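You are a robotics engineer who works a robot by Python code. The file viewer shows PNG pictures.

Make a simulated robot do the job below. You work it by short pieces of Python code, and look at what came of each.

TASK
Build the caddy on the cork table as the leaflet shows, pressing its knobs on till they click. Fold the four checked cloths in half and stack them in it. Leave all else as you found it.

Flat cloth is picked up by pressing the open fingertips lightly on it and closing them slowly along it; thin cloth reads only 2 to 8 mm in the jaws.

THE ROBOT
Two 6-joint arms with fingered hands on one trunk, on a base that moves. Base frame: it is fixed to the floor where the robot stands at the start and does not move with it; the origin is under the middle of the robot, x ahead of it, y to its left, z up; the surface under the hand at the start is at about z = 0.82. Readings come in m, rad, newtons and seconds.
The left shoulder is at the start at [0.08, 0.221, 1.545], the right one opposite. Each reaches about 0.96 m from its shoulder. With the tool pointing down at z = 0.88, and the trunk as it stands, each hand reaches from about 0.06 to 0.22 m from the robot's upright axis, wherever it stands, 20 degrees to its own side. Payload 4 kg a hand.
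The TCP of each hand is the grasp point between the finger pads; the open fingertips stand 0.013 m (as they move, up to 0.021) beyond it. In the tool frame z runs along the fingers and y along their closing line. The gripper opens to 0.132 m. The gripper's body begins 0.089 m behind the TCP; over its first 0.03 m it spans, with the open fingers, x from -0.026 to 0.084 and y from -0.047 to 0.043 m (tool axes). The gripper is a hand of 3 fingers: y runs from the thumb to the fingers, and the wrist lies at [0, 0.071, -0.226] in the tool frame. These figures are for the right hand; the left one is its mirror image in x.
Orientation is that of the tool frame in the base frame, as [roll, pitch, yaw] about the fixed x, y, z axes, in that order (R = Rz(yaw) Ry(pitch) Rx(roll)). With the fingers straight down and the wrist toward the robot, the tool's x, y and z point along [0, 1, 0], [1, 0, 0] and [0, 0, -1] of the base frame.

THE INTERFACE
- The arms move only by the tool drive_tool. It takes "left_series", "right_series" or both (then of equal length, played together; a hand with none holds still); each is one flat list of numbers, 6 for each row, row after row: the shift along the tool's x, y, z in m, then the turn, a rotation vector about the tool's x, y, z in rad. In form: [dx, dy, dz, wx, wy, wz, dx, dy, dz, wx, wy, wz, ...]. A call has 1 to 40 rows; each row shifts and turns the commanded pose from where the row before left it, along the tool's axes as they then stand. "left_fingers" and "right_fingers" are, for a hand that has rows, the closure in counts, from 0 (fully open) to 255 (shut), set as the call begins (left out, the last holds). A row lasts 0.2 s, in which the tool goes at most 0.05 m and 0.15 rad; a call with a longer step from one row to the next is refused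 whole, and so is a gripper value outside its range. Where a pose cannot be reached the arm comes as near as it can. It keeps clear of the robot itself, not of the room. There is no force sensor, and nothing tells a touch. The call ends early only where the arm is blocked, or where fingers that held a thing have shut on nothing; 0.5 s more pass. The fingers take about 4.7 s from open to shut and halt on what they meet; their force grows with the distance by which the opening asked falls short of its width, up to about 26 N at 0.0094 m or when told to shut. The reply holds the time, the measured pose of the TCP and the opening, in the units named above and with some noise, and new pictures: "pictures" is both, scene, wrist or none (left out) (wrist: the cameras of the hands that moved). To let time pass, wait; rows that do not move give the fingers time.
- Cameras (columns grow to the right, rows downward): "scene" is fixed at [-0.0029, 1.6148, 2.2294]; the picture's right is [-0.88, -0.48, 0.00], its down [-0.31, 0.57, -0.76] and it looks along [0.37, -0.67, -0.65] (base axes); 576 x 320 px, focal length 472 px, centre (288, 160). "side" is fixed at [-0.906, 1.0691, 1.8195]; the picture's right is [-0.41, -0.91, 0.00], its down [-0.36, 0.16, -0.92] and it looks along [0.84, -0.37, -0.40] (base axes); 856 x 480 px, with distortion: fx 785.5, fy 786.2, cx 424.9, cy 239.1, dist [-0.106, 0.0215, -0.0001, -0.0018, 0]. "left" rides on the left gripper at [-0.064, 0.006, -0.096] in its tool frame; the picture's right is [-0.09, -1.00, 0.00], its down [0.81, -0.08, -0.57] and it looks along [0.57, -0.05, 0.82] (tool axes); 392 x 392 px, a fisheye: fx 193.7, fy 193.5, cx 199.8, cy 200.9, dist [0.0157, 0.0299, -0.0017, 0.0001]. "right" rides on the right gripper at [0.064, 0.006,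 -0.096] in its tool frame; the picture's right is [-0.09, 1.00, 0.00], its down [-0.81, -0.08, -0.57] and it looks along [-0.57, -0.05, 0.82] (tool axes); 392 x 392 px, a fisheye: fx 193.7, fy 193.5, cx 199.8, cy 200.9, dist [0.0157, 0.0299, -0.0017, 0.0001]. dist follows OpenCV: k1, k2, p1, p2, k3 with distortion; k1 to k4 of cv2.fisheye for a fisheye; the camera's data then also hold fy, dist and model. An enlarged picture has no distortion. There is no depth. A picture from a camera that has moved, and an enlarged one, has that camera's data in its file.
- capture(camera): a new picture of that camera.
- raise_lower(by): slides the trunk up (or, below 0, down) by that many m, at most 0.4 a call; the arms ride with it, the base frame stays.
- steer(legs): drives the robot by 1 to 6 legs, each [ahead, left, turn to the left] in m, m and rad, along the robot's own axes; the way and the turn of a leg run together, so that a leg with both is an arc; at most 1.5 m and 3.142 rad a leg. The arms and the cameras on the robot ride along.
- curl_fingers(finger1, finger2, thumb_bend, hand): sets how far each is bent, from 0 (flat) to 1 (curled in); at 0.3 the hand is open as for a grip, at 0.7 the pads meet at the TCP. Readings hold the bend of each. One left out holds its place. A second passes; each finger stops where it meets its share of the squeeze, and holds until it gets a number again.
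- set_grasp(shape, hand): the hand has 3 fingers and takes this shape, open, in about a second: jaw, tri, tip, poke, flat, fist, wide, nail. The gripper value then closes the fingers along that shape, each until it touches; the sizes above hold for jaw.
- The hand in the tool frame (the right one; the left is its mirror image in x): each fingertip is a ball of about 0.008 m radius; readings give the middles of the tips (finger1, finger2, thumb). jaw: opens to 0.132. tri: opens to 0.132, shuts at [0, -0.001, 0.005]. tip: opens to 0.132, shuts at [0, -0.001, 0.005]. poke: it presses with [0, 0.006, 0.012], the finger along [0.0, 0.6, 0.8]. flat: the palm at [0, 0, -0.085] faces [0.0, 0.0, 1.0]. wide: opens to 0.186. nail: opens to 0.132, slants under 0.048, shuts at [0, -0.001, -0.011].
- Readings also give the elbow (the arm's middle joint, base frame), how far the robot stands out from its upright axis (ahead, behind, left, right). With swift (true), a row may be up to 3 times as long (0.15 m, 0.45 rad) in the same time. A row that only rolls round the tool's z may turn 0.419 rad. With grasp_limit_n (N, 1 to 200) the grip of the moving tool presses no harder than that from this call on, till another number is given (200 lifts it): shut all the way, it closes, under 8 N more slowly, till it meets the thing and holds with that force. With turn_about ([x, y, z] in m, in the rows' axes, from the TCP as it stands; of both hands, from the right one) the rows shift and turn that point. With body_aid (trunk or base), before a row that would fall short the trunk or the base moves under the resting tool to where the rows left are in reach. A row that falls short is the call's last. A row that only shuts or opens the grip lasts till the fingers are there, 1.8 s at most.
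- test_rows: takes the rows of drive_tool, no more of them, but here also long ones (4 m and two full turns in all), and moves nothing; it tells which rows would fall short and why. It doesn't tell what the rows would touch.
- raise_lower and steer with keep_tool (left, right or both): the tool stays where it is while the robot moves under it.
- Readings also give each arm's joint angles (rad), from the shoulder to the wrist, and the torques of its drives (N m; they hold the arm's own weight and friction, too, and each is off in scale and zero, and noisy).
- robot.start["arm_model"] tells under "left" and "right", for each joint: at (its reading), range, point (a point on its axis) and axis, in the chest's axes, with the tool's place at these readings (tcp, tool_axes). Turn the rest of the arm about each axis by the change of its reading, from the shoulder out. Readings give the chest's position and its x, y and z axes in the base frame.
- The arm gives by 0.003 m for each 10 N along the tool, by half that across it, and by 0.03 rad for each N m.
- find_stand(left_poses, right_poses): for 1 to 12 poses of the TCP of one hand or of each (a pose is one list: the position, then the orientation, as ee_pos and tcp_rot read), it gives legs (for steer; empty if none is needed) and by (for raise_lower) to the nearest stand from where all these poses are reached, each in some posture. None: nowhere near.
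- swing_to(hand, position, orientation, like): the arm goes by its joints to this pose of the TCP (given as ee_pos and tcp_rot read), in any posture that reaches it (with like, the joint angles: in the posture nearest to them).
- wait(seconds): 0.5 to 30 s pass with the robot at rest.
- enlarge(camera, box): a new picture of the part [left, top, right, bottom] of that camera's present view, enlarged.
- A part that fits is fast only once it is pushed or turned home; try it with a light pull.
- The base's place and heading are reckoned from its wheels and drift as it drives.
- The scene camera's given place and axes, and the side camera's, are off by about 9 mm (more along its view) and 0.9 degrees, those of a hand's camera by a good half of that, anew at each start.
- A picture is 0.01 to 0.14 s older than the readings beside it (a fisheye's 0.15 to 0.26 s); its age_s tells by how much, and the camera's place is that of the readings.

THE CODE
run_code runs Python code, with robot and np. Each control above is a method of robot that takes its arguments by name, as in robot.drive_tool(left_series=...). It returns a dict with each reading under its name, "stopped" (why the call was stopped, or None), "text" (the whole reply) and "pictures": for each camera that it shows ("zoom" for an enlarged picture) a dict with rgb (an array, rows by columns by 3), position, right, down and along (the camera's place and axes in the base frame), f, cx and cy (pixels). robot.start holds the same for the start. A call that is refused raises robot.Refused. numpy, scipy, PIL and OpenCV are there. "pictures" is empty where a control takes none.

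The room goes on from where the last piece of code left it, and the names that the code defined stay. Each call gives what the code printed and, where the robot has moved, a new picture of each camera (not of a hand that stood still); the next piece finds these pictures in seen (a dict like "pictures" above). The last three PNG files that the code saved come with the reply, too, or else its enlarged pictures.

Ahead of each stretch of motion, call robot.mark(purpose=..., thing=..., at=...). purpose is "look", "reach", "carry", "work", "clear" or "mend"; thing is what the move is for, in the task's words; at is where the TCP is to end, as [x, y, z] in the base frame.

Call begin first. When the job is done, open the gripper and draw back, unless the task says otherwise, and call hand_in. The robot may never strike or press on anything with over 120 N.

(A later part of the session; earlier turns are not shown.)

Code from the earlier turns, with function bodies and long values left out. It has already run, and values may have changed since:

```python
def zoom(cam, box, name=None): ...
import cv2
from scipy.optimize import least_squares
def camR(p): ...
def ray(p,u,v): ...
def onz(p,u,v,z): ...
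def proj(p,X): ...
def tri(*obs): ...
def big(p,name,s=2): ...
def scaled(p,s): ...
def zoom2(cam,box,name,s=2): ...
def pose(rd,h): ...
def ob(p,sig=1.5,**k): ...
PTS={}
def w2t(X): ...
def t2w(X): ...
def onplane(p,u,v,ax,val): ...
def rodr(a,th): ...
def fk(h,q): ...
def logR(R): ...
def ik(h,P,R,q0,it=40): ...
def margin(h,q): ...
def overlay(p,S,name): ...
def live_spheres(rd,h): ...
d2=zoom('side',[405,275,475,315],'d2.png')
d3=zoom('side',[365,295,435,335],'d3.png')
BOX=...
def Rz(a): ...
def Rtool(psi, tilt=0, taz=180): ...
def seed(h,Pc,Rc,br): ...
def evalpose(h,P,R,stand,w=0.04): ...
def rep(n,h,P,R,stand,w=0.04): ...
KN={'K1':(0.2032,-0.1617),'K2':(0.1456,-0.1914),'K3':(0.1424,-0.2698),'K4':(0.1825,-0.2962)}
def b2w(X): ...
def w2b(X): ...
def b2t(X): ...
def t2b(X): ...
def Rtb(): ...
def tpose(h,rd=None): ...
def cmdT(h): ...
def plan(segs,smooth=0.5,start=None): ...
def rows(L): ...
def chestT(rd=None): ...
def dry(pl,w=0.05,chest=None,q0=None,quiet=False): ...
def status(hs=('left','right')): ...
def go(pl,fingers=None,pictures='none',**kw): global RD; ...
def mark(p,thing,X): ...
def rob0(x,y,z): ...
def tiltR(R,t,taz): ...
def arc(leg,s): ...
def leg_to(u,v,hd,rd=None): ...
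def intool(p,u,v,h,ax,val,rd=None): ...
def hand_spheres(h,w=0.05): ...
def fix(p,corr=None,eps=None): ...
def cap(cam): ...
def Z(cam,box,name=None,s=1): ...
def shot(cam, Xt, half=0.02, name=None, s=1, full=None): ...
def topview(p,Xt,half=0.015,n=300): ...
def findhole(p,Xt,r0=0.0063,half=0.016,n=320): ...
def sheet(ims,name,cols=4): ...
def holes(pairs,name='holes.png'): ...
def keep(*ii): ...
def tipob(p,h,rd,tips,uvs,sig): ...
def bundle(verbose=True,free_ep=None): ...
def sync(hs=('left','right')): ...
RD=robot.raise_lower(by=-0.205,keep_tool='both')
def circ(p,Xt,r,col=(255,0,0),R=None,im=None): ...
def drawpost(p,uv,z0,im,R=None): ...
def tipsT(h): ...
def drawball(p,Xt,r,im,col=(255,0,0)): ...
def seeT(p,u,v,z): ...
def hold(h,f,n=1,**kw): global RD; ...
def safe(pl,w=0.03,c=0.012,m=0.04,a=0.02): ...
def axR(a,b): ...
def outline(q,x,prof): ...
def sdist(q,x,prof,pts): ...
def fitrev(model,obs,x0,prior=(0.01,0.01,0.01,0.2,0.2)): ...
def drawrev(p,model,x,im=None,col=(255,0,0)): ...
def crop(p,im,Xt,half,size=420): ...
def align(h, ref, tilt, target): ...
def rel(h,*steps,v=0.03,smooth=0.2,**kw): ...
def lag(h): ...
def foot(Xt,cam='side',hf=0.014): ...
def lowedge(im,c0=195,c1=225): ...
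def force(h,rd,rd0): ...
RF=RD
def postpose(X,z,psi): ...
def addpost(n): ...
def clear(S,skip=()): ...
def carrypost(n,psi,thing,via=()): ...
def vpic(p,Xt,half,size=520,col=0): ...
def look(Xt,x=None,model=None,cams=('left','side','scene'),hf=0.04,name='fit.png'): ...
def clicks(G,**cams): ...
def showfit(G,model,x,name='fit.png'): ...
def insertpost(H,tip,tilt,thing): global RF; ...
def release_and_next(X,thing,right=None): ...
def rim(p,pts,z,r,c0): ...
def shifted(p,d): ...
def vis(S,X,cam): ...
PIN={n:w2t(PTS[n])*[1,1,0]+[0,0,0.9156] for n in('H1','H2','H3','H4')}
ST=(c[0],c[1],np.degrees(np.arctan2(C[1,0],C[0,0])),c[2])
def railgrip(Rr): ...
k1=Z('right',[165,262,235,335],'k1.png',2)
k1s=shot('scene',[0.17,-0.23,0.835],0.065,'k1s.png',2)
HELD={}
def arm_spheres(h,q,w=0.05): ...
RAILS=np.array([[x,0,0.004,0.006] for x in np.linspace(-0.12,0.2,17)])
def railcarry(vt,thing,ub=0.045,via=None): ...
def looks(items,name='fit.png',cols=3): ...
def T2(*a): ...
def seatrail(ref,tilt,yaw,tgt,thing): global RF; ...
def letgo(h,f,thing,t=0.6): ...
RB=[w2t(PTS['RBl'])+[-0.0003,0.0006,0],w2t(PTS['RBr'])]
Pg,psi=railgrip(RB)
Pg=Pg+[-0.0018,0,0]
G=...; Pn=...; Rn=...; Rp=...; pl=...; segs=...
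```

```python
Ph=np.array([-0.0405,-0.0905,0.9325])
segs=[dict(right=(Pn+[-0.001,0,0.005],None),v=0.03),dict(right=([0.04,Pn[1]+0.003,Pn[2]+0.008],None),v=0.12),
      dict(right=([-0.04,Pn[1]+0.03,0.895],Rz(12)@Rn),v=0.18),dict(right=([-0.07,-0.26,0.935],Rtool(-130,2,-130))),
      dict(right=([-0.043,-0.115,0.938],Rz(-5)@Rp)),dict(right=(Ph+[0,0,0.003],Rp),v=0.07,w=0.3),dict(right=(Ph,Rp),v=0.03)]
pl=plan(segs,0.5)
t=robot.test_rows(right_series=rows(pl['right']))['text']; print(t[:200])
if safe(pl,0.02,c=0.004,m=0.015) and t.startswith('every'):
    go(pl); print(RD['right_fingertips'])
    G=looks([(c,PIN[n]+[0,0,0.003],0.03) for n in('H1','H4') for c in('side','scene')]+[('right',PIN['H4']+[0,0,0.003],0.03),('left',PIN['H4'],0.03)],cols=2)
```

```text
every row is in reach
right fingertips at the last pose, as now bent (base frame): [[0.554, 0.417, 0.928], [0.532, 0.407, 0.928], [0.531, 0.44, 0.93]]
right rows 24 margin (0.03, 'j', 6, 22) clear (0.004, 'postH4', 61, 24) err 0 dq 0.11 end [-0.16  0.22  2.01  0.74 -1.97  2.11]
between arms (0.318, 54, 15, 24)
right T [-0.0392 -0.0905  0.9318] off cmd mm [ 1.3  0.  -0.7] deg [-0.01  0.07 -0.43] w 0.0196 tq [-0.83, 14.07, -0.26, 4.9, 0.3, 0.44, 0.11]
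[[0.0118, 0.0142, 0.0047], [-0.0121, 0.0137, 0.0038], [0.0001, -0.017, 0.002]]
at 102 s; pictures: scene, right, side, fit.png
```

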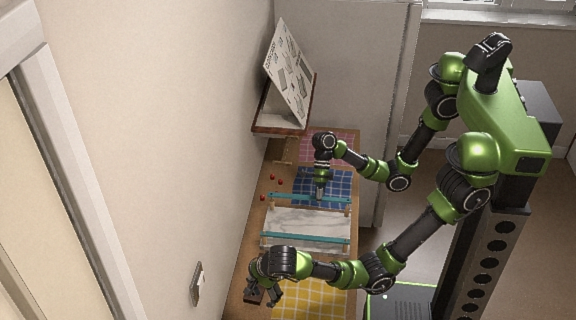

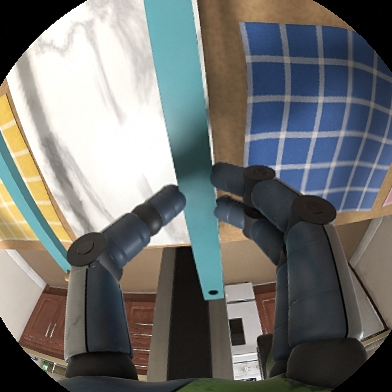

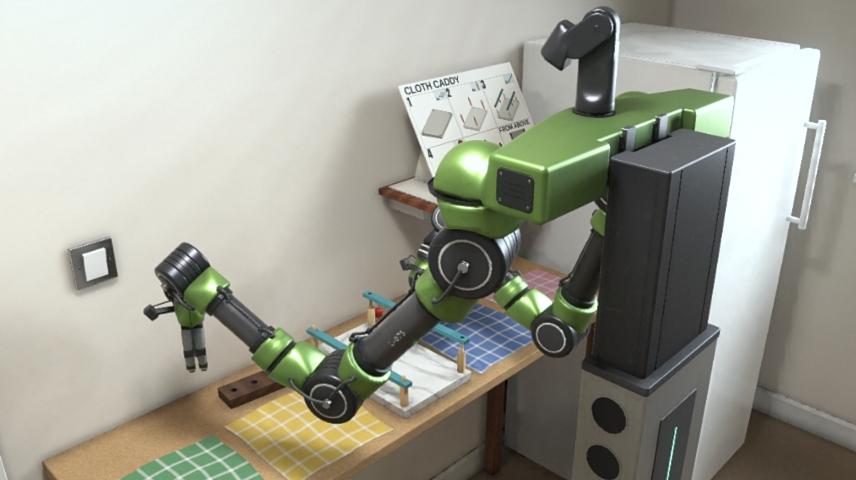

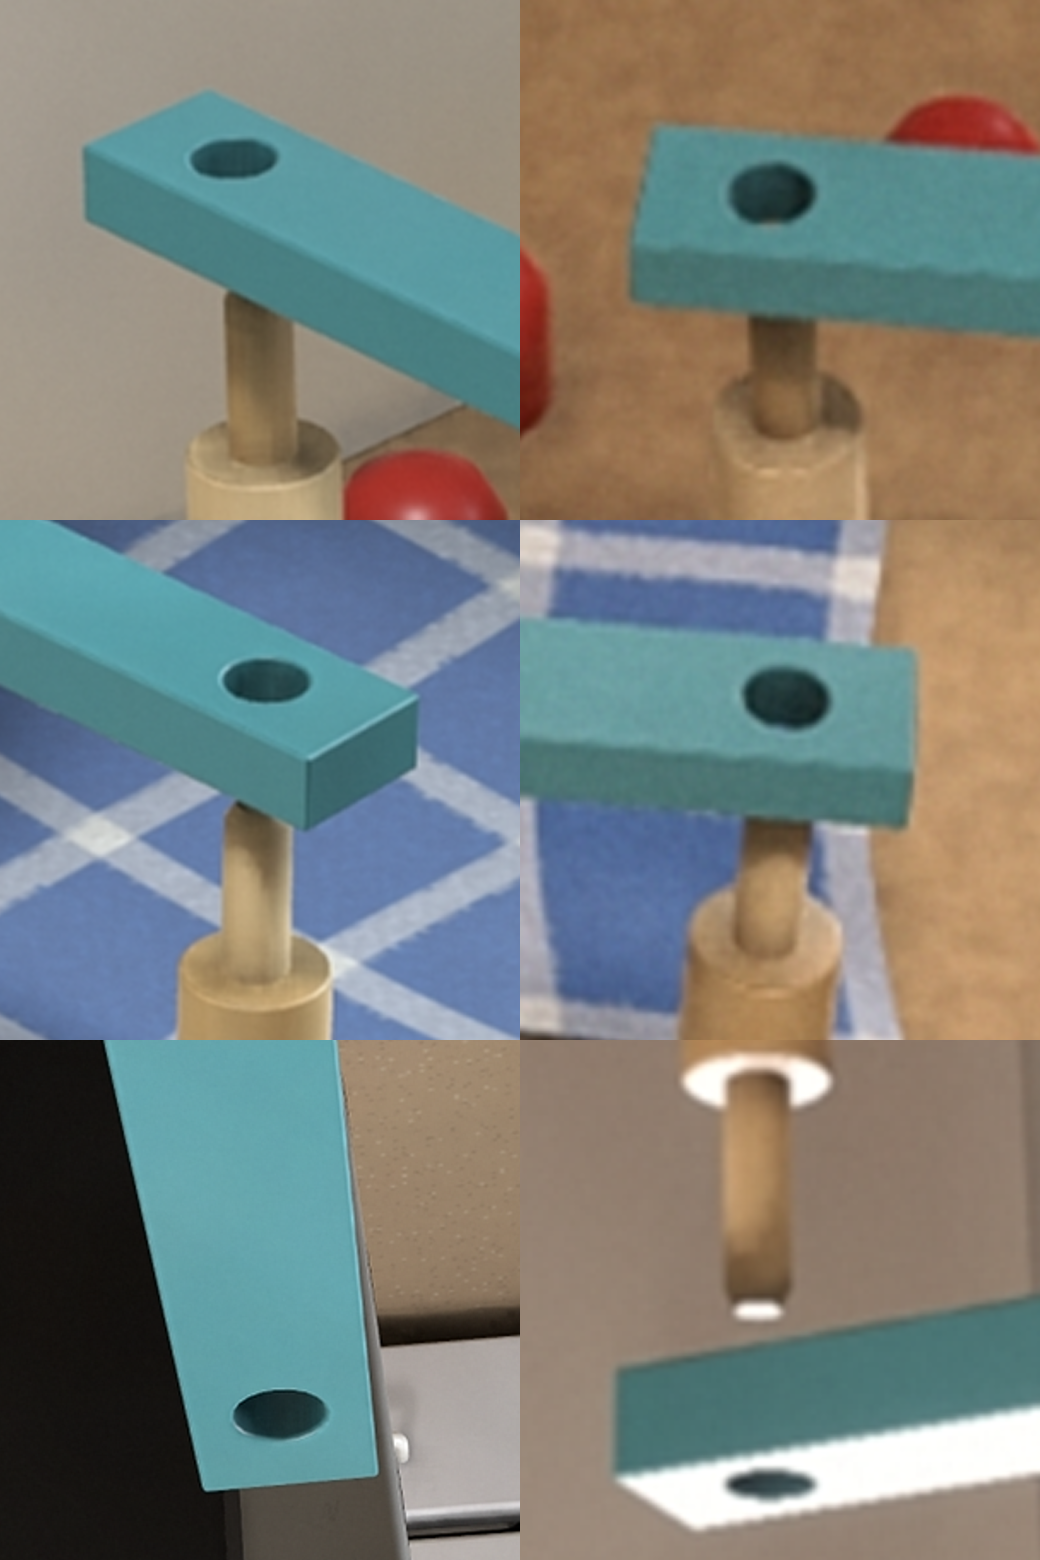

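```python
hf_,e1_=T2((0,234,159),(1,772,194)); hn_,e2_=T2((2,267,680.5),(3,787,697))
sf_,e3_=T2((0,263.5,454),(1,789,422)); sn_,e4_=T2((2,255.5,970),(3,766,940))
print('holes',hf_,hn_,e1_,e2_,np.linalg.norm(hf_-hn_)); print('shoulders',sf_,sn_,e3_,e4_)
for a in[((0,84,147),(1,631,242)),((0,208,90),(1,656,125)),((0,85,219),(1,634,298)),((2,307,758),(3,912,772)),((2,416,698),(3,917,651)),((2,305,830),(3,906,828))]: print(T2(*a))
print(PIN['H1'],PIN['H4'])
```

```text
holes [ 0.15   -0.0869  0.9328] [-0.1496 -0.0909  0.9311] [0.0001, 0.0001] [0.0001, 0.0001] 0.2995823287184482
shoulders [ 0.1493 -0.0894  0.8936] [-0.1502 -0.0892  0.8932] [0.0002, 0.0002] [0.0003, 0.0003]
(array([ 0.1648, -0.0771,  0.9327]), [0.0001, 0.0001])
(array([ 0.165 , -0.0964,  0.9328]), [0.0001, 0.0001])
(array([ 0.1647, -0.077 ,  0.9236]), [0.0001, 0.0001])
(array([-0.1642, -0.0812,  0.9309]), [0.0003, 0.0003])
(array([-0.1642, -0.1003,  0.9309]), [0.0, 0.0])
(array([-0.1643, -0.0812,  0.9215]), [0.0002, 0.0002])
[ 0.1499 -0.0903  0.9156] [-0.1499 -0.0897  0.9156]
at 102 s; pictures: none, as the robot has not moved
```

```python
seatrail([0.0002,-0.0889,0.9222],[0,-0.32],0.8,[-0.0005,-0.0892],'second rail')
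G=looks([(c,PIN[n]+[0,0,-0.005],0.03) for n in('H1','H4') for c in('side','scene')],'pre.png',cols=2)
za=T2((0,260,200),(1,780,215))[0]
def railtop(n):
    # height of the rail's hole from the two fixed views
    out=[]
    for c in('side','scene'):
        Xt=PIN[n]+[0,0,0.003]; p=shot(c,Xt,0.02); X,r,e,im=findhole(p,Xt,0.005,0.016); out.append((fix(p),*proj(fix(p),t2w(X))[0]))
    return w2t(tri(*out)[0])
zs=[railtop(n) for n in('H1','H4')]; print(zs)
if all(z[2]<0.922 for z in zs) and lag('right')[2]<0.001:
    rel('right',[0,0,-0.0185],v=0.03); print(force('right',RD,RF))
    G=looks([(c,PIN[n]+[0,0,-0.012],0.03) for n in('H1','H4') for c in('side','scene')],cols=2)
```

```text
right T [-0.0393 -0.0904  0.9191] off cmd mm [ 1.9 -0.1 -0. ] deg [-0.01 -0.14 -0.15] w 0.0196 tq [-1.36, 13.55, -0.42, 4.78, 0.22, 0.61, 0.05]
[1.2 0.4]
[array([ 0.15  , -0.0887,  0.9204]), array([-0.1496, -0.0898,  0.9186])]
right T [-0.039  -0.0904  0.9032] off cmd mm [ 2.2 -0.2  2.6] deg [-0.01 -0.19 -0.15] w 0.0198 tq [-0.82, 10.68, -0.24, 3.11, 0.06, 0.44, 0.06]
[8.  5.6]
at 105 s; pictures: scene, right, side, pre.png, fit.png
```

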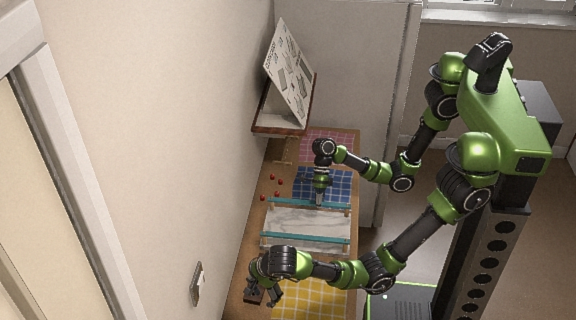

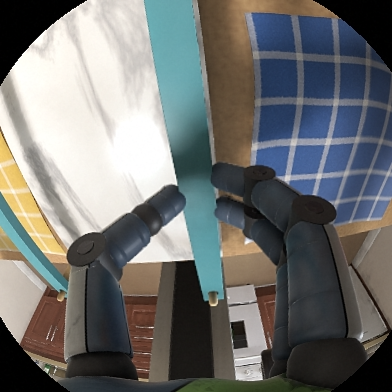

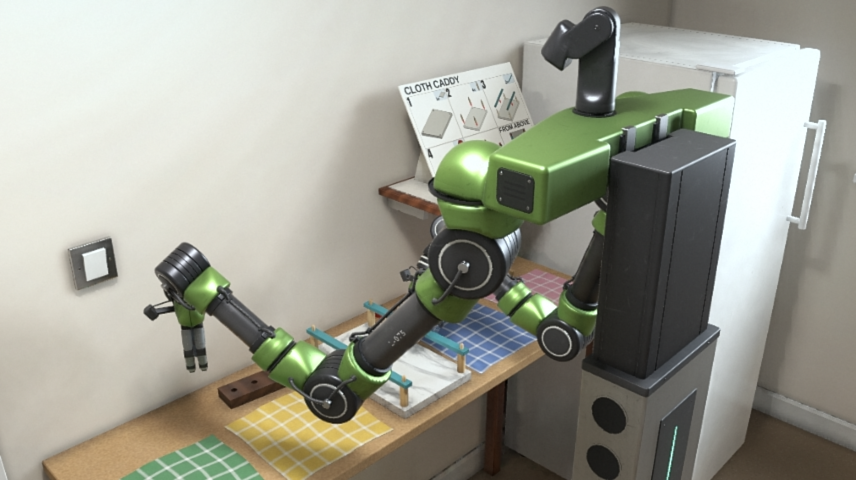

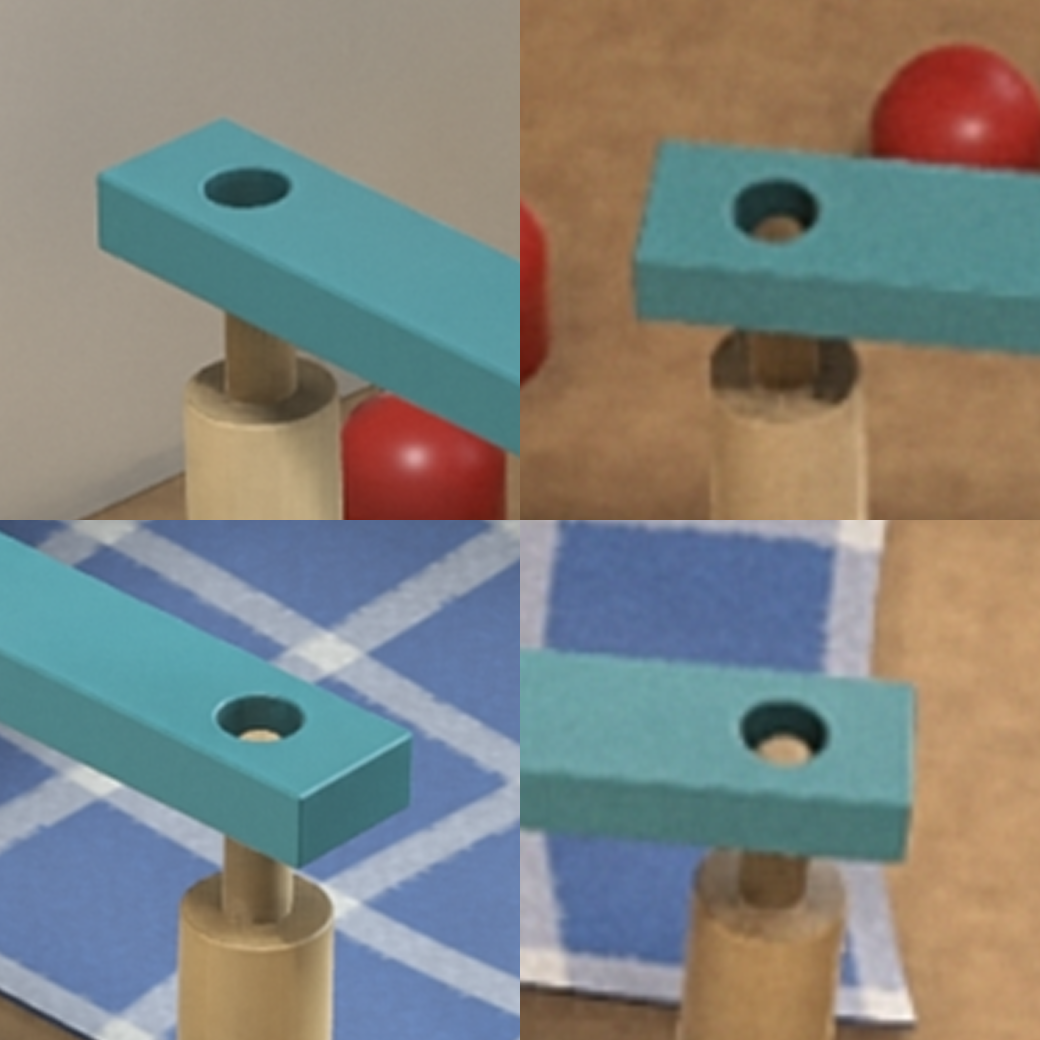

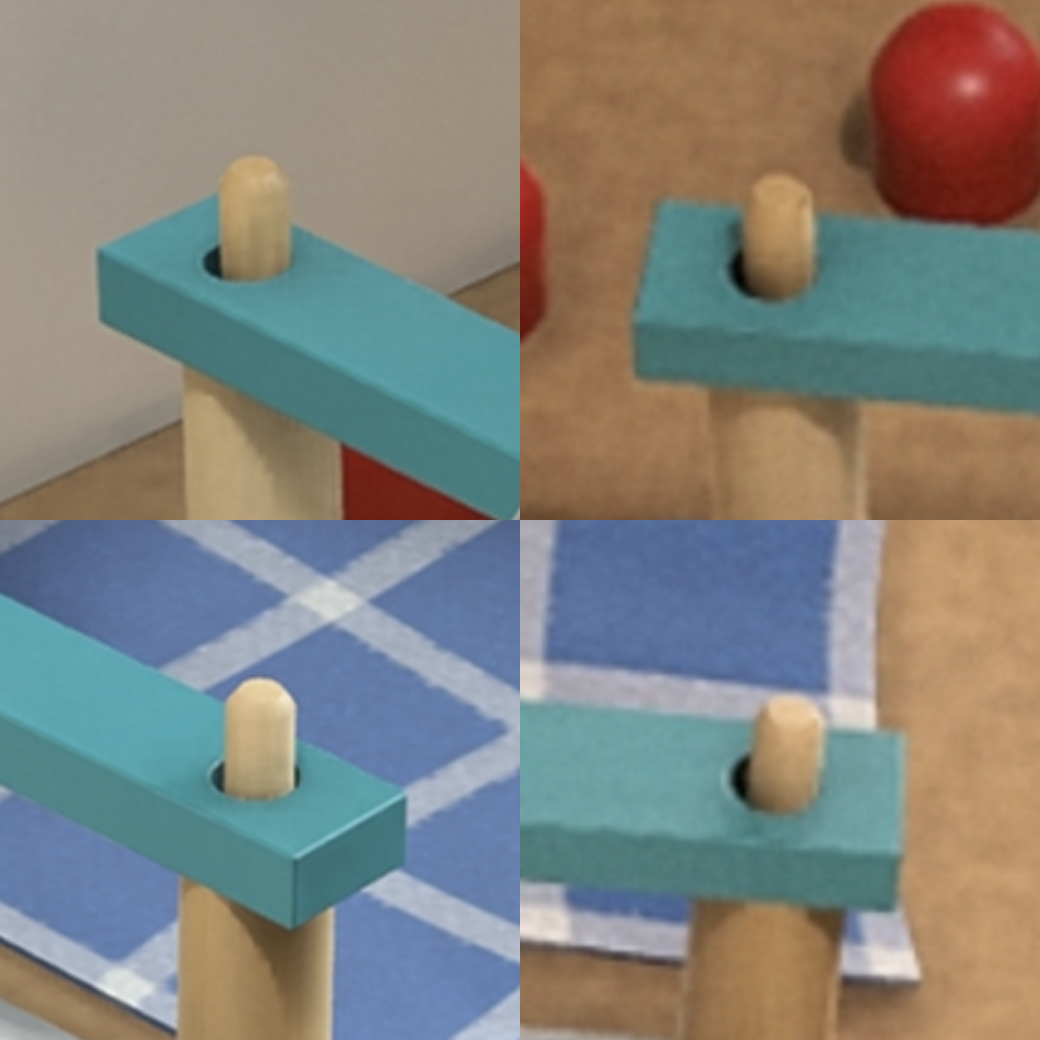

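```python
def redpts(p,Xt,rad=0.02,step=4):
    im=cv2.GaussianBlur(p['rgb'].astype(np.float32),(0,0),1.0); R_,G_,B_=im[...,0],im[...,1],im[...,2]
    m=((R_-1.75*G_>4)&(R_-1.45*B_>4)).astype(np.uint8)
    q=fix(p); X=t2w(Xt); c=proj(q,X)[0]; rr=q['f']*rad/((X-q['position'])@q['along'])
    n,lab,st,cen=cv2.connectedComponentsWithStats(m); pts=[]
    for i in range(1,n):
        if st[i,4]>0.02*rr*rr and np.linalg.norm(cen[i]-c)<0.7*rr:
            cs,_=cv2.findContours((lab==i).astype(np.uint8),cv2.RETR_EXTERNAL,cv2.CHAIN_APPROX_NONE); pts+=list(max(cs,key=len)[::step,0])
    return np.array(pts,float)
ZT=0.8236
KV={k:[] for k in KN}
for k,(u,v) in KN.items():
    for p in(k1,k1s,d3,d2):
        uv=proj(fix(p),t2w([u,v,0.835]))[0]; Hh,W=p['rgb'].shape[:2]
        if 60<uv[0]<W-60 and 65<uv[1]<Hh-65 and not(p is d2 and k in('K3','K4')) and not(p is k1 and k=='K4'): KV[k].append((p,redpts(p,[u,v,0.835])))
    print(k,[(p['cam'],len(x)) for p,x in KV[k]])
def kprof(s): return [(0,s[0]),(s[1],s[0]),(s[2],s[3]),(s[4],s[5])]
def resK(y):
    r=[(y[:6]-s0)/0.003,[(y[6]-ZT)/0.001]]
    for i,k in enumerate(KN):
        x=np.array([y[7+2*i],y[8+2*i],y[6],0,0])
        for p,pts in KV[k]:
            q=fix(p); r.append(sdist(q,x,kprof(y[:6]),pts)*((t2w(x[:3])-q['position'])@q['along'])/q['f']/0.0005)
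    return np.concatenate(r)
s0=np.array([0.011,0.015,0.021,0.008,0.024,0.004])
s=least_squares(resK,np.r_[s0,ZT,np.ravel(list(KN.values()))],x_scale=0.001,loss='soft_l1'); print(s.x,np.sqrt(np.mean(s.fun**2))*0.5)
KNOB={'k':kprof(s.x[:6])}; KP={k:np.array([*s.x[7+2*i:9+2*i],s.x[6]]) for i,k in enumerate(KN)}
ims=[]
for p in(k1,k1s,d3):
    im=p['rgb'].copy()
    for k in KP: drawrev(p,KNOB,np.r_[KP[k],0,0],im,(0,255,0))
    ims.append(crop(p,im,[0.168,-0.23 if p is not d3 else -0.2,0.835],0.05 if p is k1 else 0.065,520))
sheet(ims,'fit.png',3)
BOX['railR']=([-0.166,-0.101,0.893],[0.166,-0.079,0.904]); HELD.clear()
for k in KP:
    for psi_,t in((-165,0),(-165,8),(-165,12),(-150,8),(-150,12),(90,8),(90,12),(105,12),(120,8)):
        if (psi_>0)==(k in('K1','K2')) or k=='K2': rep(f'{k} {psi_} {t}','right',[*KP[k][:2],0.839],Rtool(psi_,t),ST,0.032)
for n in PIN:
    for psi_ in(-150,-130,-110,110,130,150): rep(f'{n} {psi_}','right',[*PIN[n][:2],0.935],Rtool(psi_,8),ST,0.02)
```

```text
K1 [('right', 108), ('scene', 63), ('side', 89)]
K2 [('right', 119), ('scene', 63), ('side', 90)]
K3 [('right', 137), ('scene', 61), ('side', 87)]
K4 [('scene', 61)]
[ 0.0105  0.0159  0.0205  0.0082  0.0223  0.0041  0.8211  0.202  -0.1606  0.1446 -0.1903  0.1404 -0.2684  0.1806 -0.2951] 0.2800046180840798
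K1 90 8   right  e=0.000 q=[-0.21  0.8   0.74 -0.71 -1.58 -1.31] mg=0.42 (0.004, 'wall', 21)
K1 90 12  right  e=0.000 q=[-0.21  0.73  0.86 -0.72 -1.57 -1.29] mg=0.43 (0.013, 'wall', 21)
K1 105 12 right  e=0.000 q=[-0.22  0.66  0.98 -0.75 -1.44 -1.52] mg=0.56 (0.016, 'wall', 21)
K1 120 8  right  e=0.000 q=[-0.21  0.65  1.01 -0.71 -1.33 -1.79] mg=0.68 (0.004, 'wall', 15)
K2 -165 0 right  e=0.000 q=[-0.03  0.42  1.4   0.17 -1.15  2.89] mg=0.11 (0.004, 'br1', 26)
K2 -165 8 right  e=0.000 q=[-0.03  0.33  1.5   0.17 -1.02  2.87] mg=0.14 (0.036, 'br1', 26)
K2 -165 12right  e=0.000 q=[-0.03  0.29  1.54  0.18 -0.95  2.85] mg=0.15 (0.04, 'wall', 15)
K2 -150 8 right  e=0.000 q=[ 0.01  0.35  1.48  0.37 -1.1   2.54] mg=0.46 (0.029, 'br1', 27)
K2 -150 12right  e=0.000 q=[ 0.01  0.31  1.52  0.39 -1.03  2.51] mg=0.49 (0.042, 'shelf', 29)
K2 90 8   right  e=0.000 q=[-0.18  0.56  1.17 -0.72 -1.71 -1.45] mg=0.30 (0.045, 'postH1', 18)
K2 90 12  right  e=0.000 q=[-0.18  0.51  1.25 -0.73 -1.67 -1.42] mg=0.33 (0.046, 'postH1', 18)
K2 105 12 right  e=0.000 q=[-0.19  0.46  1.32 -0.74 -1.52 -1.64] mg=0.48 (0.047, 'postH1', 18)
K2 120 8  right  e=0.000 q=[-0.17  0.45  1.34 -0.68 -1.41 -1.9 ] mg=0.59 (0.046, 'br1', 44)
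K3 -165 0 right  e=0.000 q=[ 0.12  0.42  1.4   0.26 -1.18  2.74] mg=0.26 (0.003, 'br1', 27)
K3 -165 8 right  e=0.000 q=[ 0.13  0.33  1.5   0.3  -1.06  2.7 ] mg=0.31 (0.033, 'br1', 27)
K3 -165 12right  e=0.000 q=[ 0.13  0.29  1.54  0.32 -0.99  2.67] mg=0.33 (0.045, 'shelf', 29)
K3 -150 8 right  e=0.000 q=[ 0.16  0.36  1.47  0.48 -1.16  2.39] mg=0.61 (0.03, 'br1', 27)
K3 -150 12right  e=0.000 q=[ 0.17  0.32  1.51  0.51 -1.1   2.35] mg=0.65 (0.04, 'shelf', 29)
K4 -165 0 right  e=0.000 q=[ 0.16  0.55  1.19  0.3  -1.11  2.67] mg=0.33 (-0.006, 'wall', 15)
K4 -165 8 right  e=0.000 q=[ 0.17  0.46  1.32  0.34 -1.01  2.63] mg=0.37 (0.001, 'wall', 15)
K4 -165 12right  e=0.000 q=[ 0.17  0.41  1.36  0.37 -0.95  2.6 ] mg=0.40 (0.004, 'wall', 15)
K4 -150 8 right  e=0.000 q=[ 0.2   0.49  1.27  0.52 -1.11  2.32] mg=0.68 (0.006, 'wall', 15)
K4 -150 12right  e=0.000 q=[ 0.2   0.44  1.32  0.55 -1.06  2.28] mg=0.72 (0.01, 'wall', 15)
H1 -150   right  e=0.000 q=[-0.19  0.46  1.6   0.2  -1.27  2.8 ] mg=0.20 (0.023, 'shelf', 44)
H1 -130   right  e=0.000 q=[-0.15  0.49  1.55  0.43 -1.38  2.44] mg=0.56 (0.007, 'shelf', 44)
H1 -110   right  e=0.000 q=[-0.12  0.55  1.47  0.6  -1.54  2.12] mg=0.47 (-0.004, 'shelf', 37)
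H1 110    right  e=0.000 q=[-0.35  0.63  1.33 -0.76 -1.76 -1.75] mg=0.25 (0.061, 'wall', 21)
H1 130    right  e=0.000 q=[-0.34  0.56  1.44 -0.69 -1.57 -2.05] mg=0.44 (0.05, 'wall', 15)
H1 150    right  e=0.000 q=[-0.32  0.5   1.53 -0.54 -1.41 -2.36] mg=0.60 (0.038, 'wall', 15)
H2 -150   right  e=0.000 q=[-0.5   0.62  1.33 -0.03 -1.13  3.09] mg=-0.09 (0.038, 'wall', 15)
H2 -130   right  e=0.000 q=[-0.46  0.64  1.3   0.24 -1.19  2.68] mg=0.32 (0.035, 'wall', 22)
H2 -110   right  e=0.000 q=[-0.42  0.68  1.24  0.45 -1.31  2.31] mg=0.69 (0.022, 'wall', 22)
H2 110    right  e=0.000 q=[-0.6   0.92  0.79 -0.76 -1.75 -1.4 ] mg=0.26 (0.061, 'wall', 21)
H2 130    right  e=0.000 q=[-0.61  0.82  0.98 -0.77 -1.59 -1.72] mg=0.42 (0.049, 'wall', 15)
H2 150    right  e=0.000 q=[-0.6   0.73  1.13 -0.7  -1.42 -2.05] mg=0.59 (0.038, 'wall', 15)
H3 -150   right  e=0.000 q=[-0.92  0.05  2.19 -0.33 -1.48 -2.88] mg=0.13 (0.093, 'postH3', 18)
H3 -130   right  e=0.000 q=[-0.85  0.04  2.21 -0.06 -1.46  3.06] mg=-0.06 (0.093, 'postH3', 18)
H3 -110   right  e=0.000 q=[-0.78  0.06  2.19  0.2  -1.52  2.72] mg=0.28 (0.094, 'postH3', 18)
H3 110    right  e=0.000 q=[-0.99  0.3   1.86 -0.96 -2.32 -1.51] mg=-0.31 (0.094, 'postH3', 18)
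H3 130    right  e=0.000 q=[-1.02  0.25  1.93 -0.96 -2.12 -1.77] mg=-0.12 (0.093, 'postH3', 18)
H3 150    right  e=0.000 q=[-1.02  0.19  2.01 -0.89 -1.93 -2.01] mg=0.08 (0.093, 'postH3', 18)
H4 -150   right  e=0.000 q=[-0.43 -0.26  2.5   0.02 -1.42  3.03] mg=-0.03 (0.093, 'postH4', 18)
H4 -130   right  e=0.000 q=[-0.33 -0.23  2.48  0.3  -1.51  2.66] mg=0.08 (0.093, 'postH4', 18)
H4 -110   right  e=0.000 q=[-0.26 -0.18  2.45  0.53 -1.68  2.35] mg=0.12 (0.094, 'postH4', 18)
H4 110    right  e=0.000 q=[-0.68 -0.02  2.29 -0.95 -2.17 -1.8 ] mg=-0.16 (0.094, 'postH4', 18)
H4 130    right  e=0.000 q=[-0.69 -0.09  2.35 -0.87 -1.96 -2.02] mg=0.04 (0.093, 'postH4', 18)
H4 150    right  e=0.000 q=[-0.67 -0.15  2.41 -0.74 -1.76 -2.25] mg=0.16 (0.093, 'postH4', 18)
at 105 s; pictures: fit.png
```

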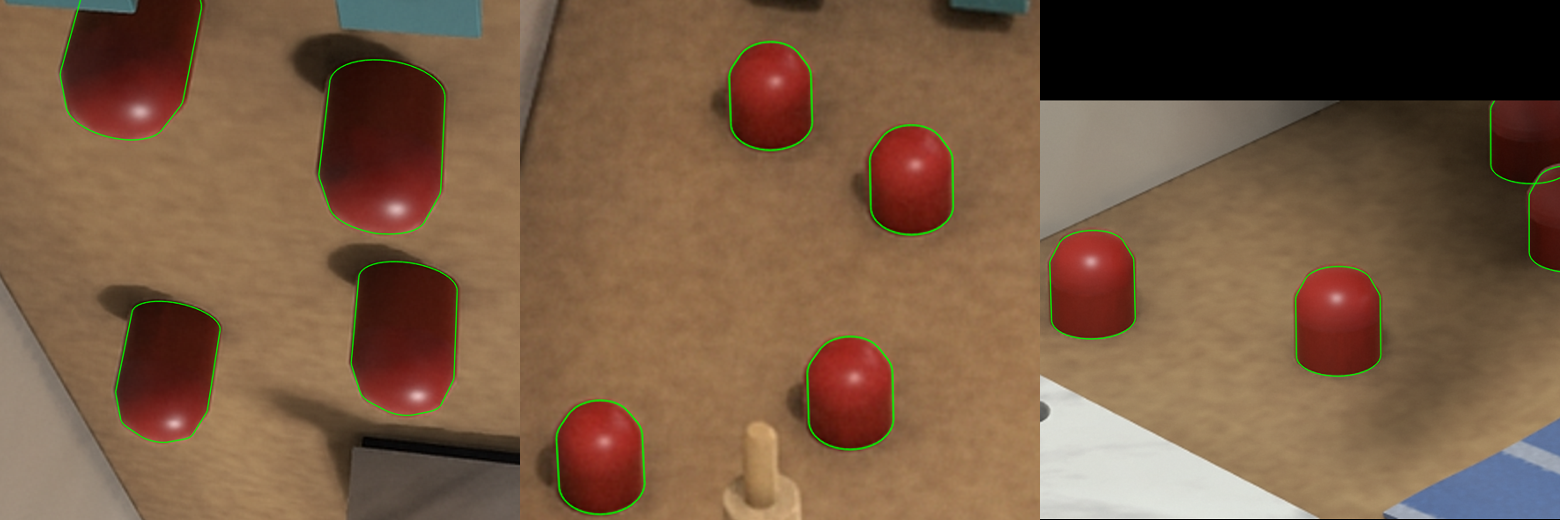

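```python
print(T2((0,254,164),(1,779,189)),T2((2,260,686),(3,792,711)))
letgo('right',186,'second rail')
def knobpose(k,psi,tilt,taz=None,y=-0.003,h=0.0105):
    R=Rtool(psi,tilt,psi if taz is None else taz); return KP[k]+[0,0,h]-R@[0,y,0.004],R
Pg,Rg=knobpose('K3',-160,3); Pn,Rn=cmdT('right'); print(Pg)
segs=[dict(right=([Pn[0],Pn[1]-0.001,0.925],None),v=0.1),dict(right=([-0.035,-0.13,0.93],Rtool(-108,3,180))),
      dict(right=([0.03,-0.255,0.89],Rtool(-150,12,180))),dict(right=(Pg+[-0.04,0,0.036],Rtool(-160,15,180))),
      dict(right=(Pg+[-0.002,0,0.030],Rtool(-160,14,190)),v=0.1),dict(right=(Pg+[0,0,0.012],Rtool(-160,7,-160)),v=0.05,w=0.3),dict(right=(Pg,Rg),v=0.04,w=0.25)]
pl=plan(segs,0.4); mark('reach','first knob',Pg)
if RD['right_width']>0.03 and safe(pl,0.036,c=0.008,m=0.03):
    go(pl); G=look(KP['K3']+[0,0,0.012],np.r_[KP['K3'],0,0],KNOB,cams=('right','side','scene'),hf=0.04)
```

```text
(array([ 0.1496, -0.0895,  0.9163]), [0.0002, 0.0002]) (array([-0.1503, -0.0888,  0.9164]), [0.0003, 0.0003])
right T [-0.0388 -0.0907  0.9026] off cmd mm [ 2.4 -0.5 -0.3] deg [-0.01 -0.14 -0.15] w 0.0368 tq [-1.19, 13.2, -0.35, 4.92, 0.28, 0.48, 0.13]
[ 0.1374 -0.2695  0.8354]
right rows 18 margin (0.08, 'j', 6, 2) clear (0.018, 'br1', 27, 18) err 0 dq 0.11 end [ 0.15  0.39  1.44  0.36 -1.17  2.61]
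between arms (0.322, 54, 15, 1)
right T [ 0.1391 -0.2705  0.8362] off cmd mm [ 1.8 -1.1  0.8] deg [-0.04 -0.21 -0.33] w 0.036 tq [-1.37, 17.84, -0.27, 5.53, 0.0, 0.67, 0.12]
at 111 s; pictures: scene, right, side, fit.png
```

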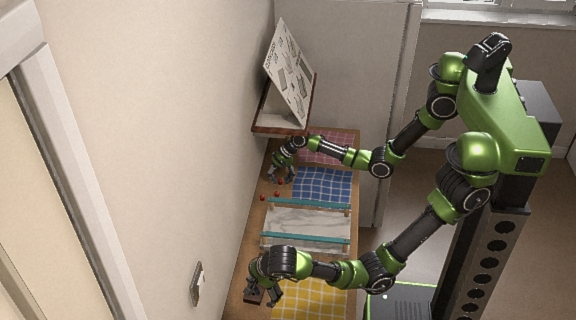

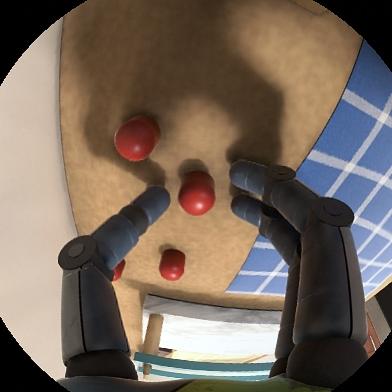

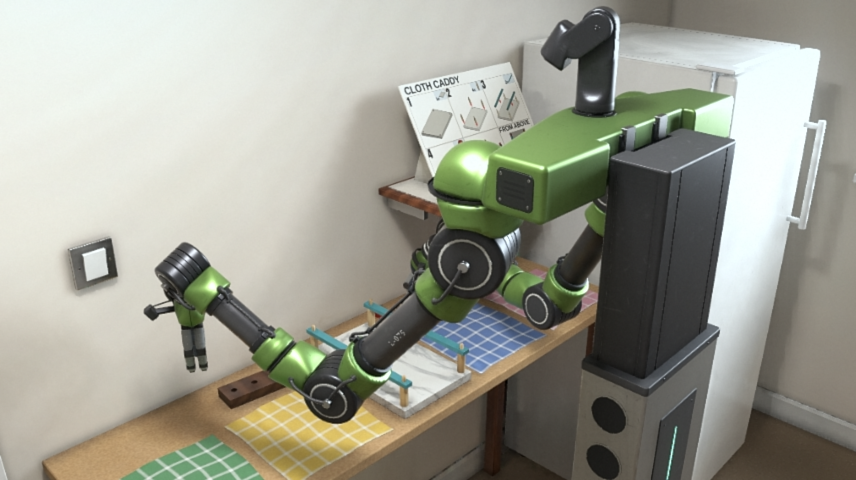

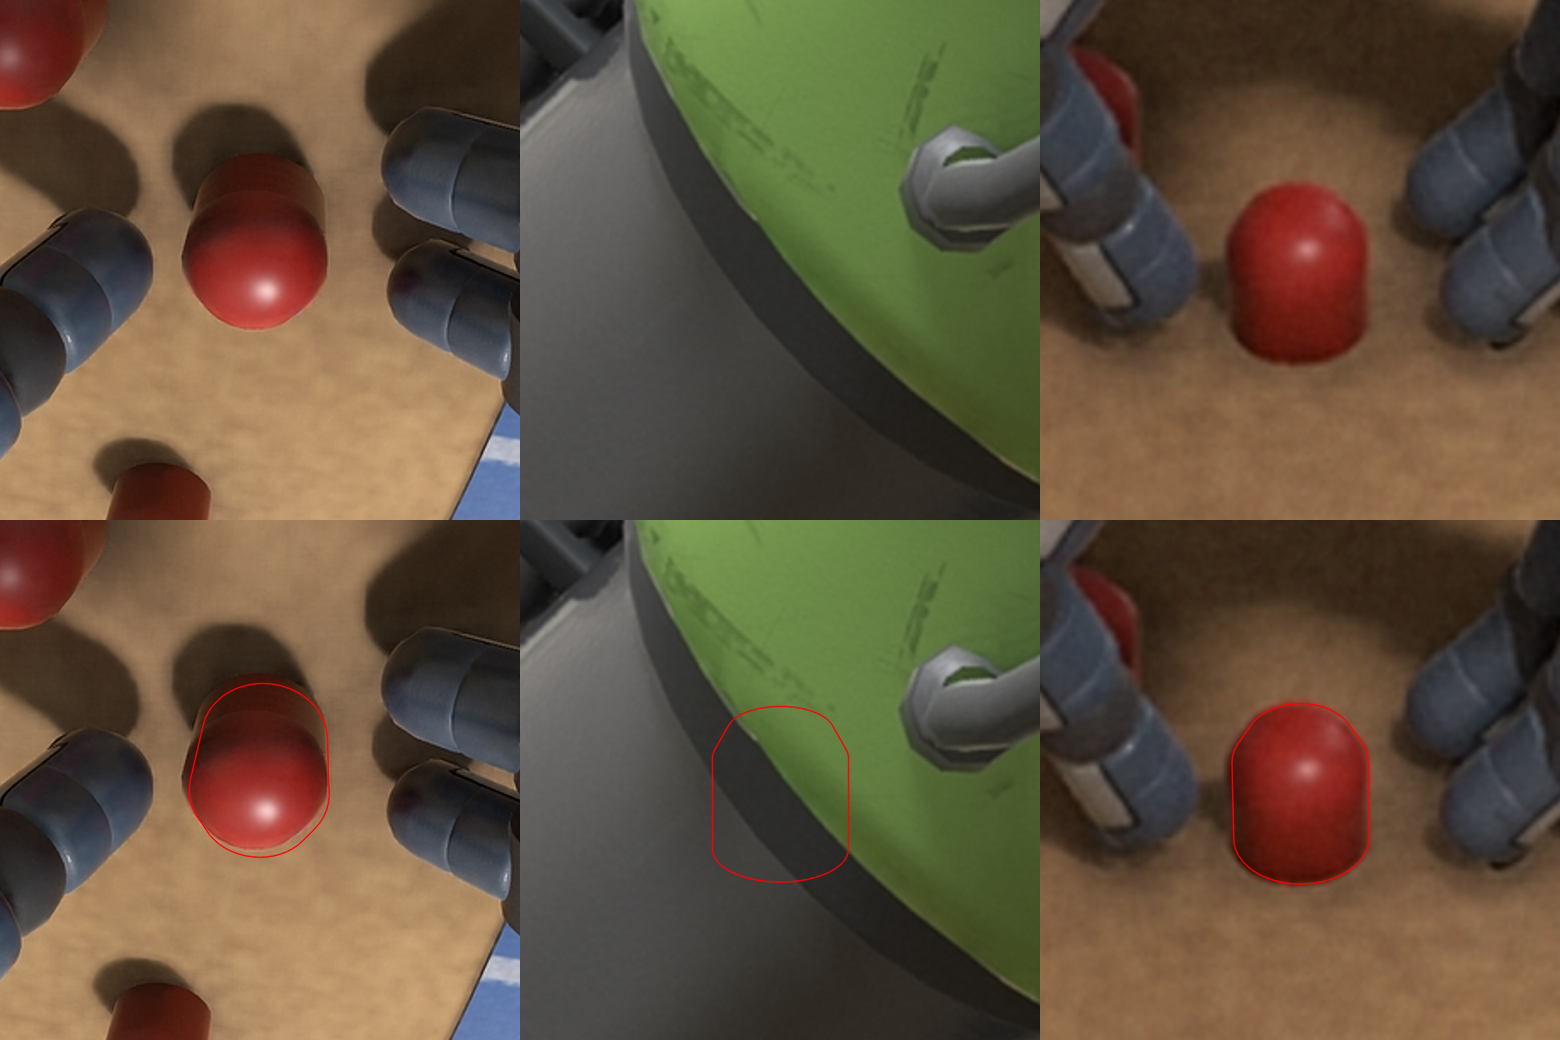

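```python
KNOB={'k':[(0,0.0107),(0.0159,0.0107),(0.0205,0.0083),(0.0225,0.0042)]}
def fitknob(Gs,x0,prior=(0.005,0.005,0.005,0.15,0.15),rad=0.02):
    D=[]
    for g in Gs:
        pts=redpts(g,x0[:3]+[0,0,0.011],rad,3)
        if len(pts)>10: q=fix(g); D.append((q,pts,((t2w(x0[:3])-q['position'])@q['along'])/q['f']))
    x=np.array(x0,float)
    for cap_ in(0.003,0.0012,0.0006,0.0004):
        def res(x):
            r=[(x-x0)/np.array(prior)]
            for q,pts,mm in D:
                d=sdist(q,x,KNOB['k'],pts)*mm; d=np.where(d<0,-cap_*np.tanh(-d/cap_),d); r.append(d/0.001)
            return np.concatenate(r)
        x=least_squares(res,x,x_scale=[.001,.001,.001,.05,.05]).x
    return x
def knobintool(x):
    P,R=tpose('right'); return R.T@(x[:3]-P),np.degrees(np.arcsin((R.T@axR(*x[3:])[:,2])[:2]))
x=fitknob([G['right']],np.r_[KP['K3'],0,0],(0.005,0.005,0.0002,0.003,0.003)); print(x,knobintool(x))
hold('right',255)
G=look(KP['K3']+[0,0,0.012],cams=('right','scene'),hf=0.035)
x=fitknob(G.values(),np.r_[KP['K3'],0,0]); print(x[:3],np.degrees(x[3:]),knobintool(x)); sheet([drawrev(g,KNOB,x,col=(0,255,0)) for g in G.values()],'fit.png',2)
```

```text
[ 0.1414 -0.2697  0.821   0.0002  0.    ] (array([-0.0001, -0.0015,  0.0153]), array([ 0.1258, -3.1842]))
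right T [ 0.1391 -0.2707  0.8358] off cmd mm [ 1.7 -1.3  0.4] deg [-0.15 -0.25 -0.33] w 0.0146 tq [-1.14, 17.77, -0.28, 6.09, 0.12, 0.72, 0.1]
[[0.012, 0.0119, 0.0048], [-0.0116, 0.0143, 0.0051], [0.0008, -0.0136, 0.0033]] [0.68, 0.66, 0.65] 112.5
[ 0.1371 -0.2713  0.8226] [-4.1252 -6.0058] (array([-0.0002,  0.0028,  0.013 ]), array([-5.6717,  1.09  ]))
at 113 s; pictures: scene, right, side, fit.png
```

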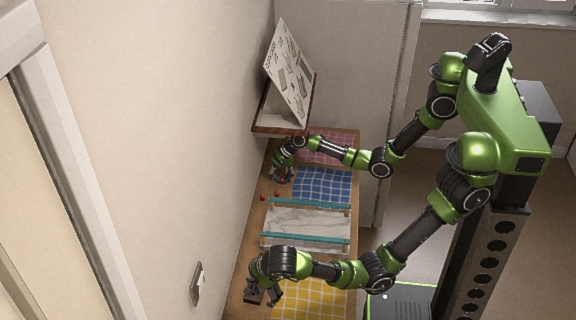

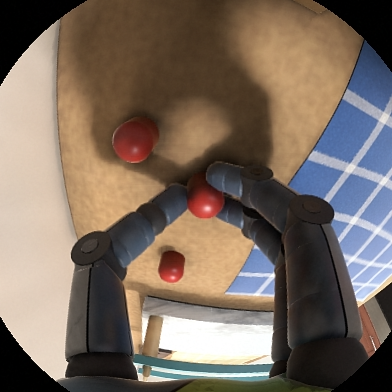

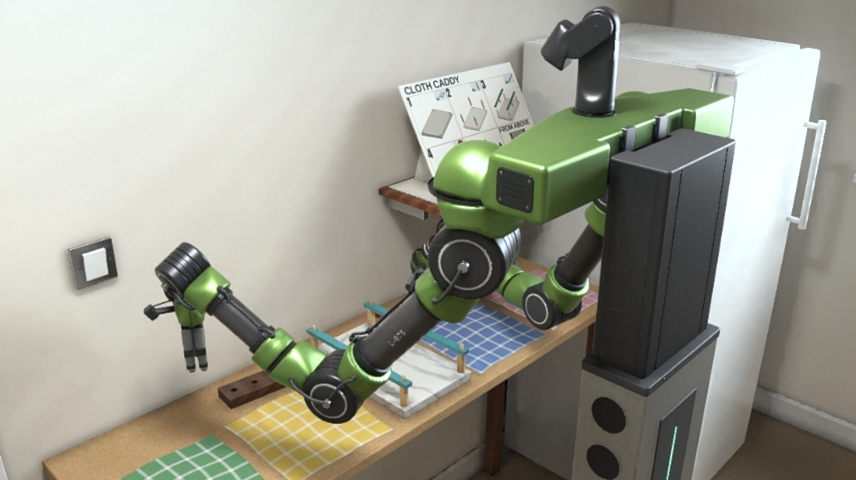

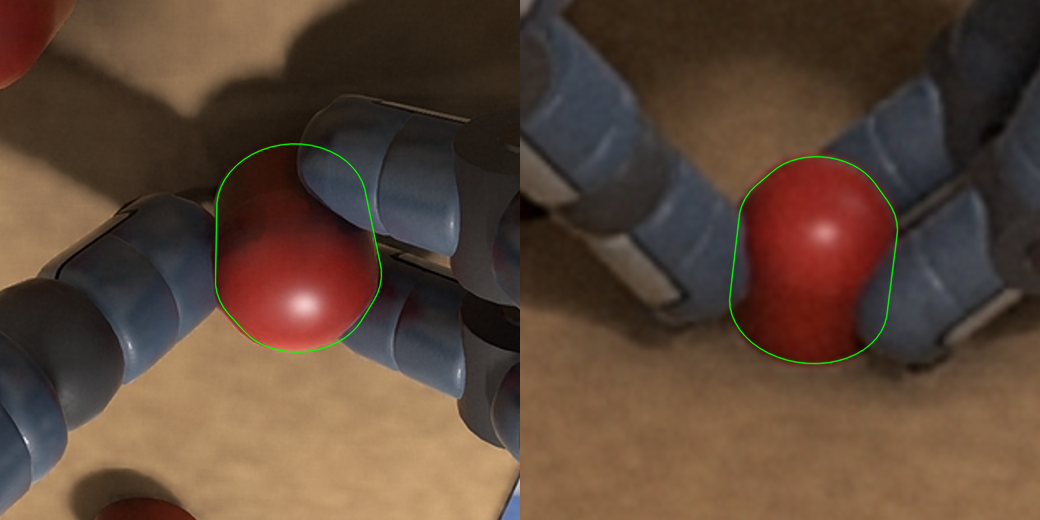

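```python
PIN['H1']=np.array([0.1496,-0.0895,0.9160]); PIN['H4']=np.array([-0.1503,-0.0890,0.9160])
def overpin(n,psi,tilt,off,dz=0.007,taz=None):
    R=Rtool(psi,tilt,psi if taz is None else taz); return PIN[n]+[0,0,dz]-R@np.array(off),R
def seeknob(n,cams=('right','side','scene'),x0=None):
    P,R=tpose('right'); x0=np.r_[P+R@[0,0.0028,0.013],0,0] if x0 is None else x0
    G=look(x0[:3]+[0,0,0.003],cams=cams,hf=0.03)
    out=[]
    for sub in([c for c in G if c!='right'],['right'],list(G)):
        x=fitknob([G[c] for c in sub],x0); out.append(x); print(sub,'base-pin',np.round((x[:3]-PIN[n])*1000,1),'tilt',np.round(np.degrees(x[3:]),1),knobintool(x))
    ims=[]
    for g in G.values():
        im=drawrev(g,KNOB,x,col=(0,255,0)); circ(g,PIN[n],0.0025,(0,255,255),im=im); circ(g,PIN[n]-[0,0,0.012],0.004,(0,255,255),im=im); ims.append(im)
    sheet([g['rgb'] for g in G.values()]+ims,'fit.png',len(G)); return G,out
Pn,Rn=cmdT('right'); Ph,Rh=overpin('H4',-112,-2,[0,0.0028,0.013]); Ph=Ph-[0.0015,0,0]
segs=[dict(right=(Pn+[-0.001,0,0.006],None),v=0.03),dict(right=([0.04,Pn[1]+0.015,0.855],None),v=0.14),dict(right=([-0.06,-0.2,0.93],Rtool(-135,2,-135))),
      dict(right=(Ph+[0.012,-0.015,0.014],Rh)),dict(right=(Ph,Rh),v=0.05)]
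pl=plan(segs,0.5); mark('carry','first knob',Ph)
if safe(pl,0.015,c=0.008,m=0.03):
    go(pl); print(RD['right_fingertips']); G,out=seeknob('H4')
```

```text
right rows 16 margin (0.14, 'j', 6, 13) clear (0.017, 'br1', 27, 1) err 0 dq 0.12 end [-0.27 -0.08  2.38  0.53 -1.82  2.49]
between arms (0.283, 54, 19, 16)
right T [-0.1486 -0.0857  0.9355] off cmd mm [ 2.   0.3 -0.4] deg [-0.07 -0.22 -0.32] w 0.0146 tq [-1.54, 7.18, -0.33, 4.46, 0.15, 0.71, 0.07]
[[0.0125, 0.0107, 0.0034], [-0.0125, 0.0123, 0.0057], [0.0001, -0.0152, 0.0031]]
['side', 'scene'] base-pin [0.5 1.3 7.2] tilt [-4.1 -3.2] (array([-0.0004,  0.0018,  0.0123]), array([-4.3378, -0.5953]))
['right'] base-pin [1.3 1.9 8.1] tilt [-1.3 -2.5] (array([0.0001, 0.0011, 0.0114]), array([-2.5469,  1.7504]))
['right', 'side', 'scene'] base-pin [0.7 1.8 7.3] tilt [-2.8 -3.8] (array([-0.0004,  0.0014,  0.0123]), array([-4.3763,  0.7895]))
at 116 s; pictures: scene, right, side, fit.png
```

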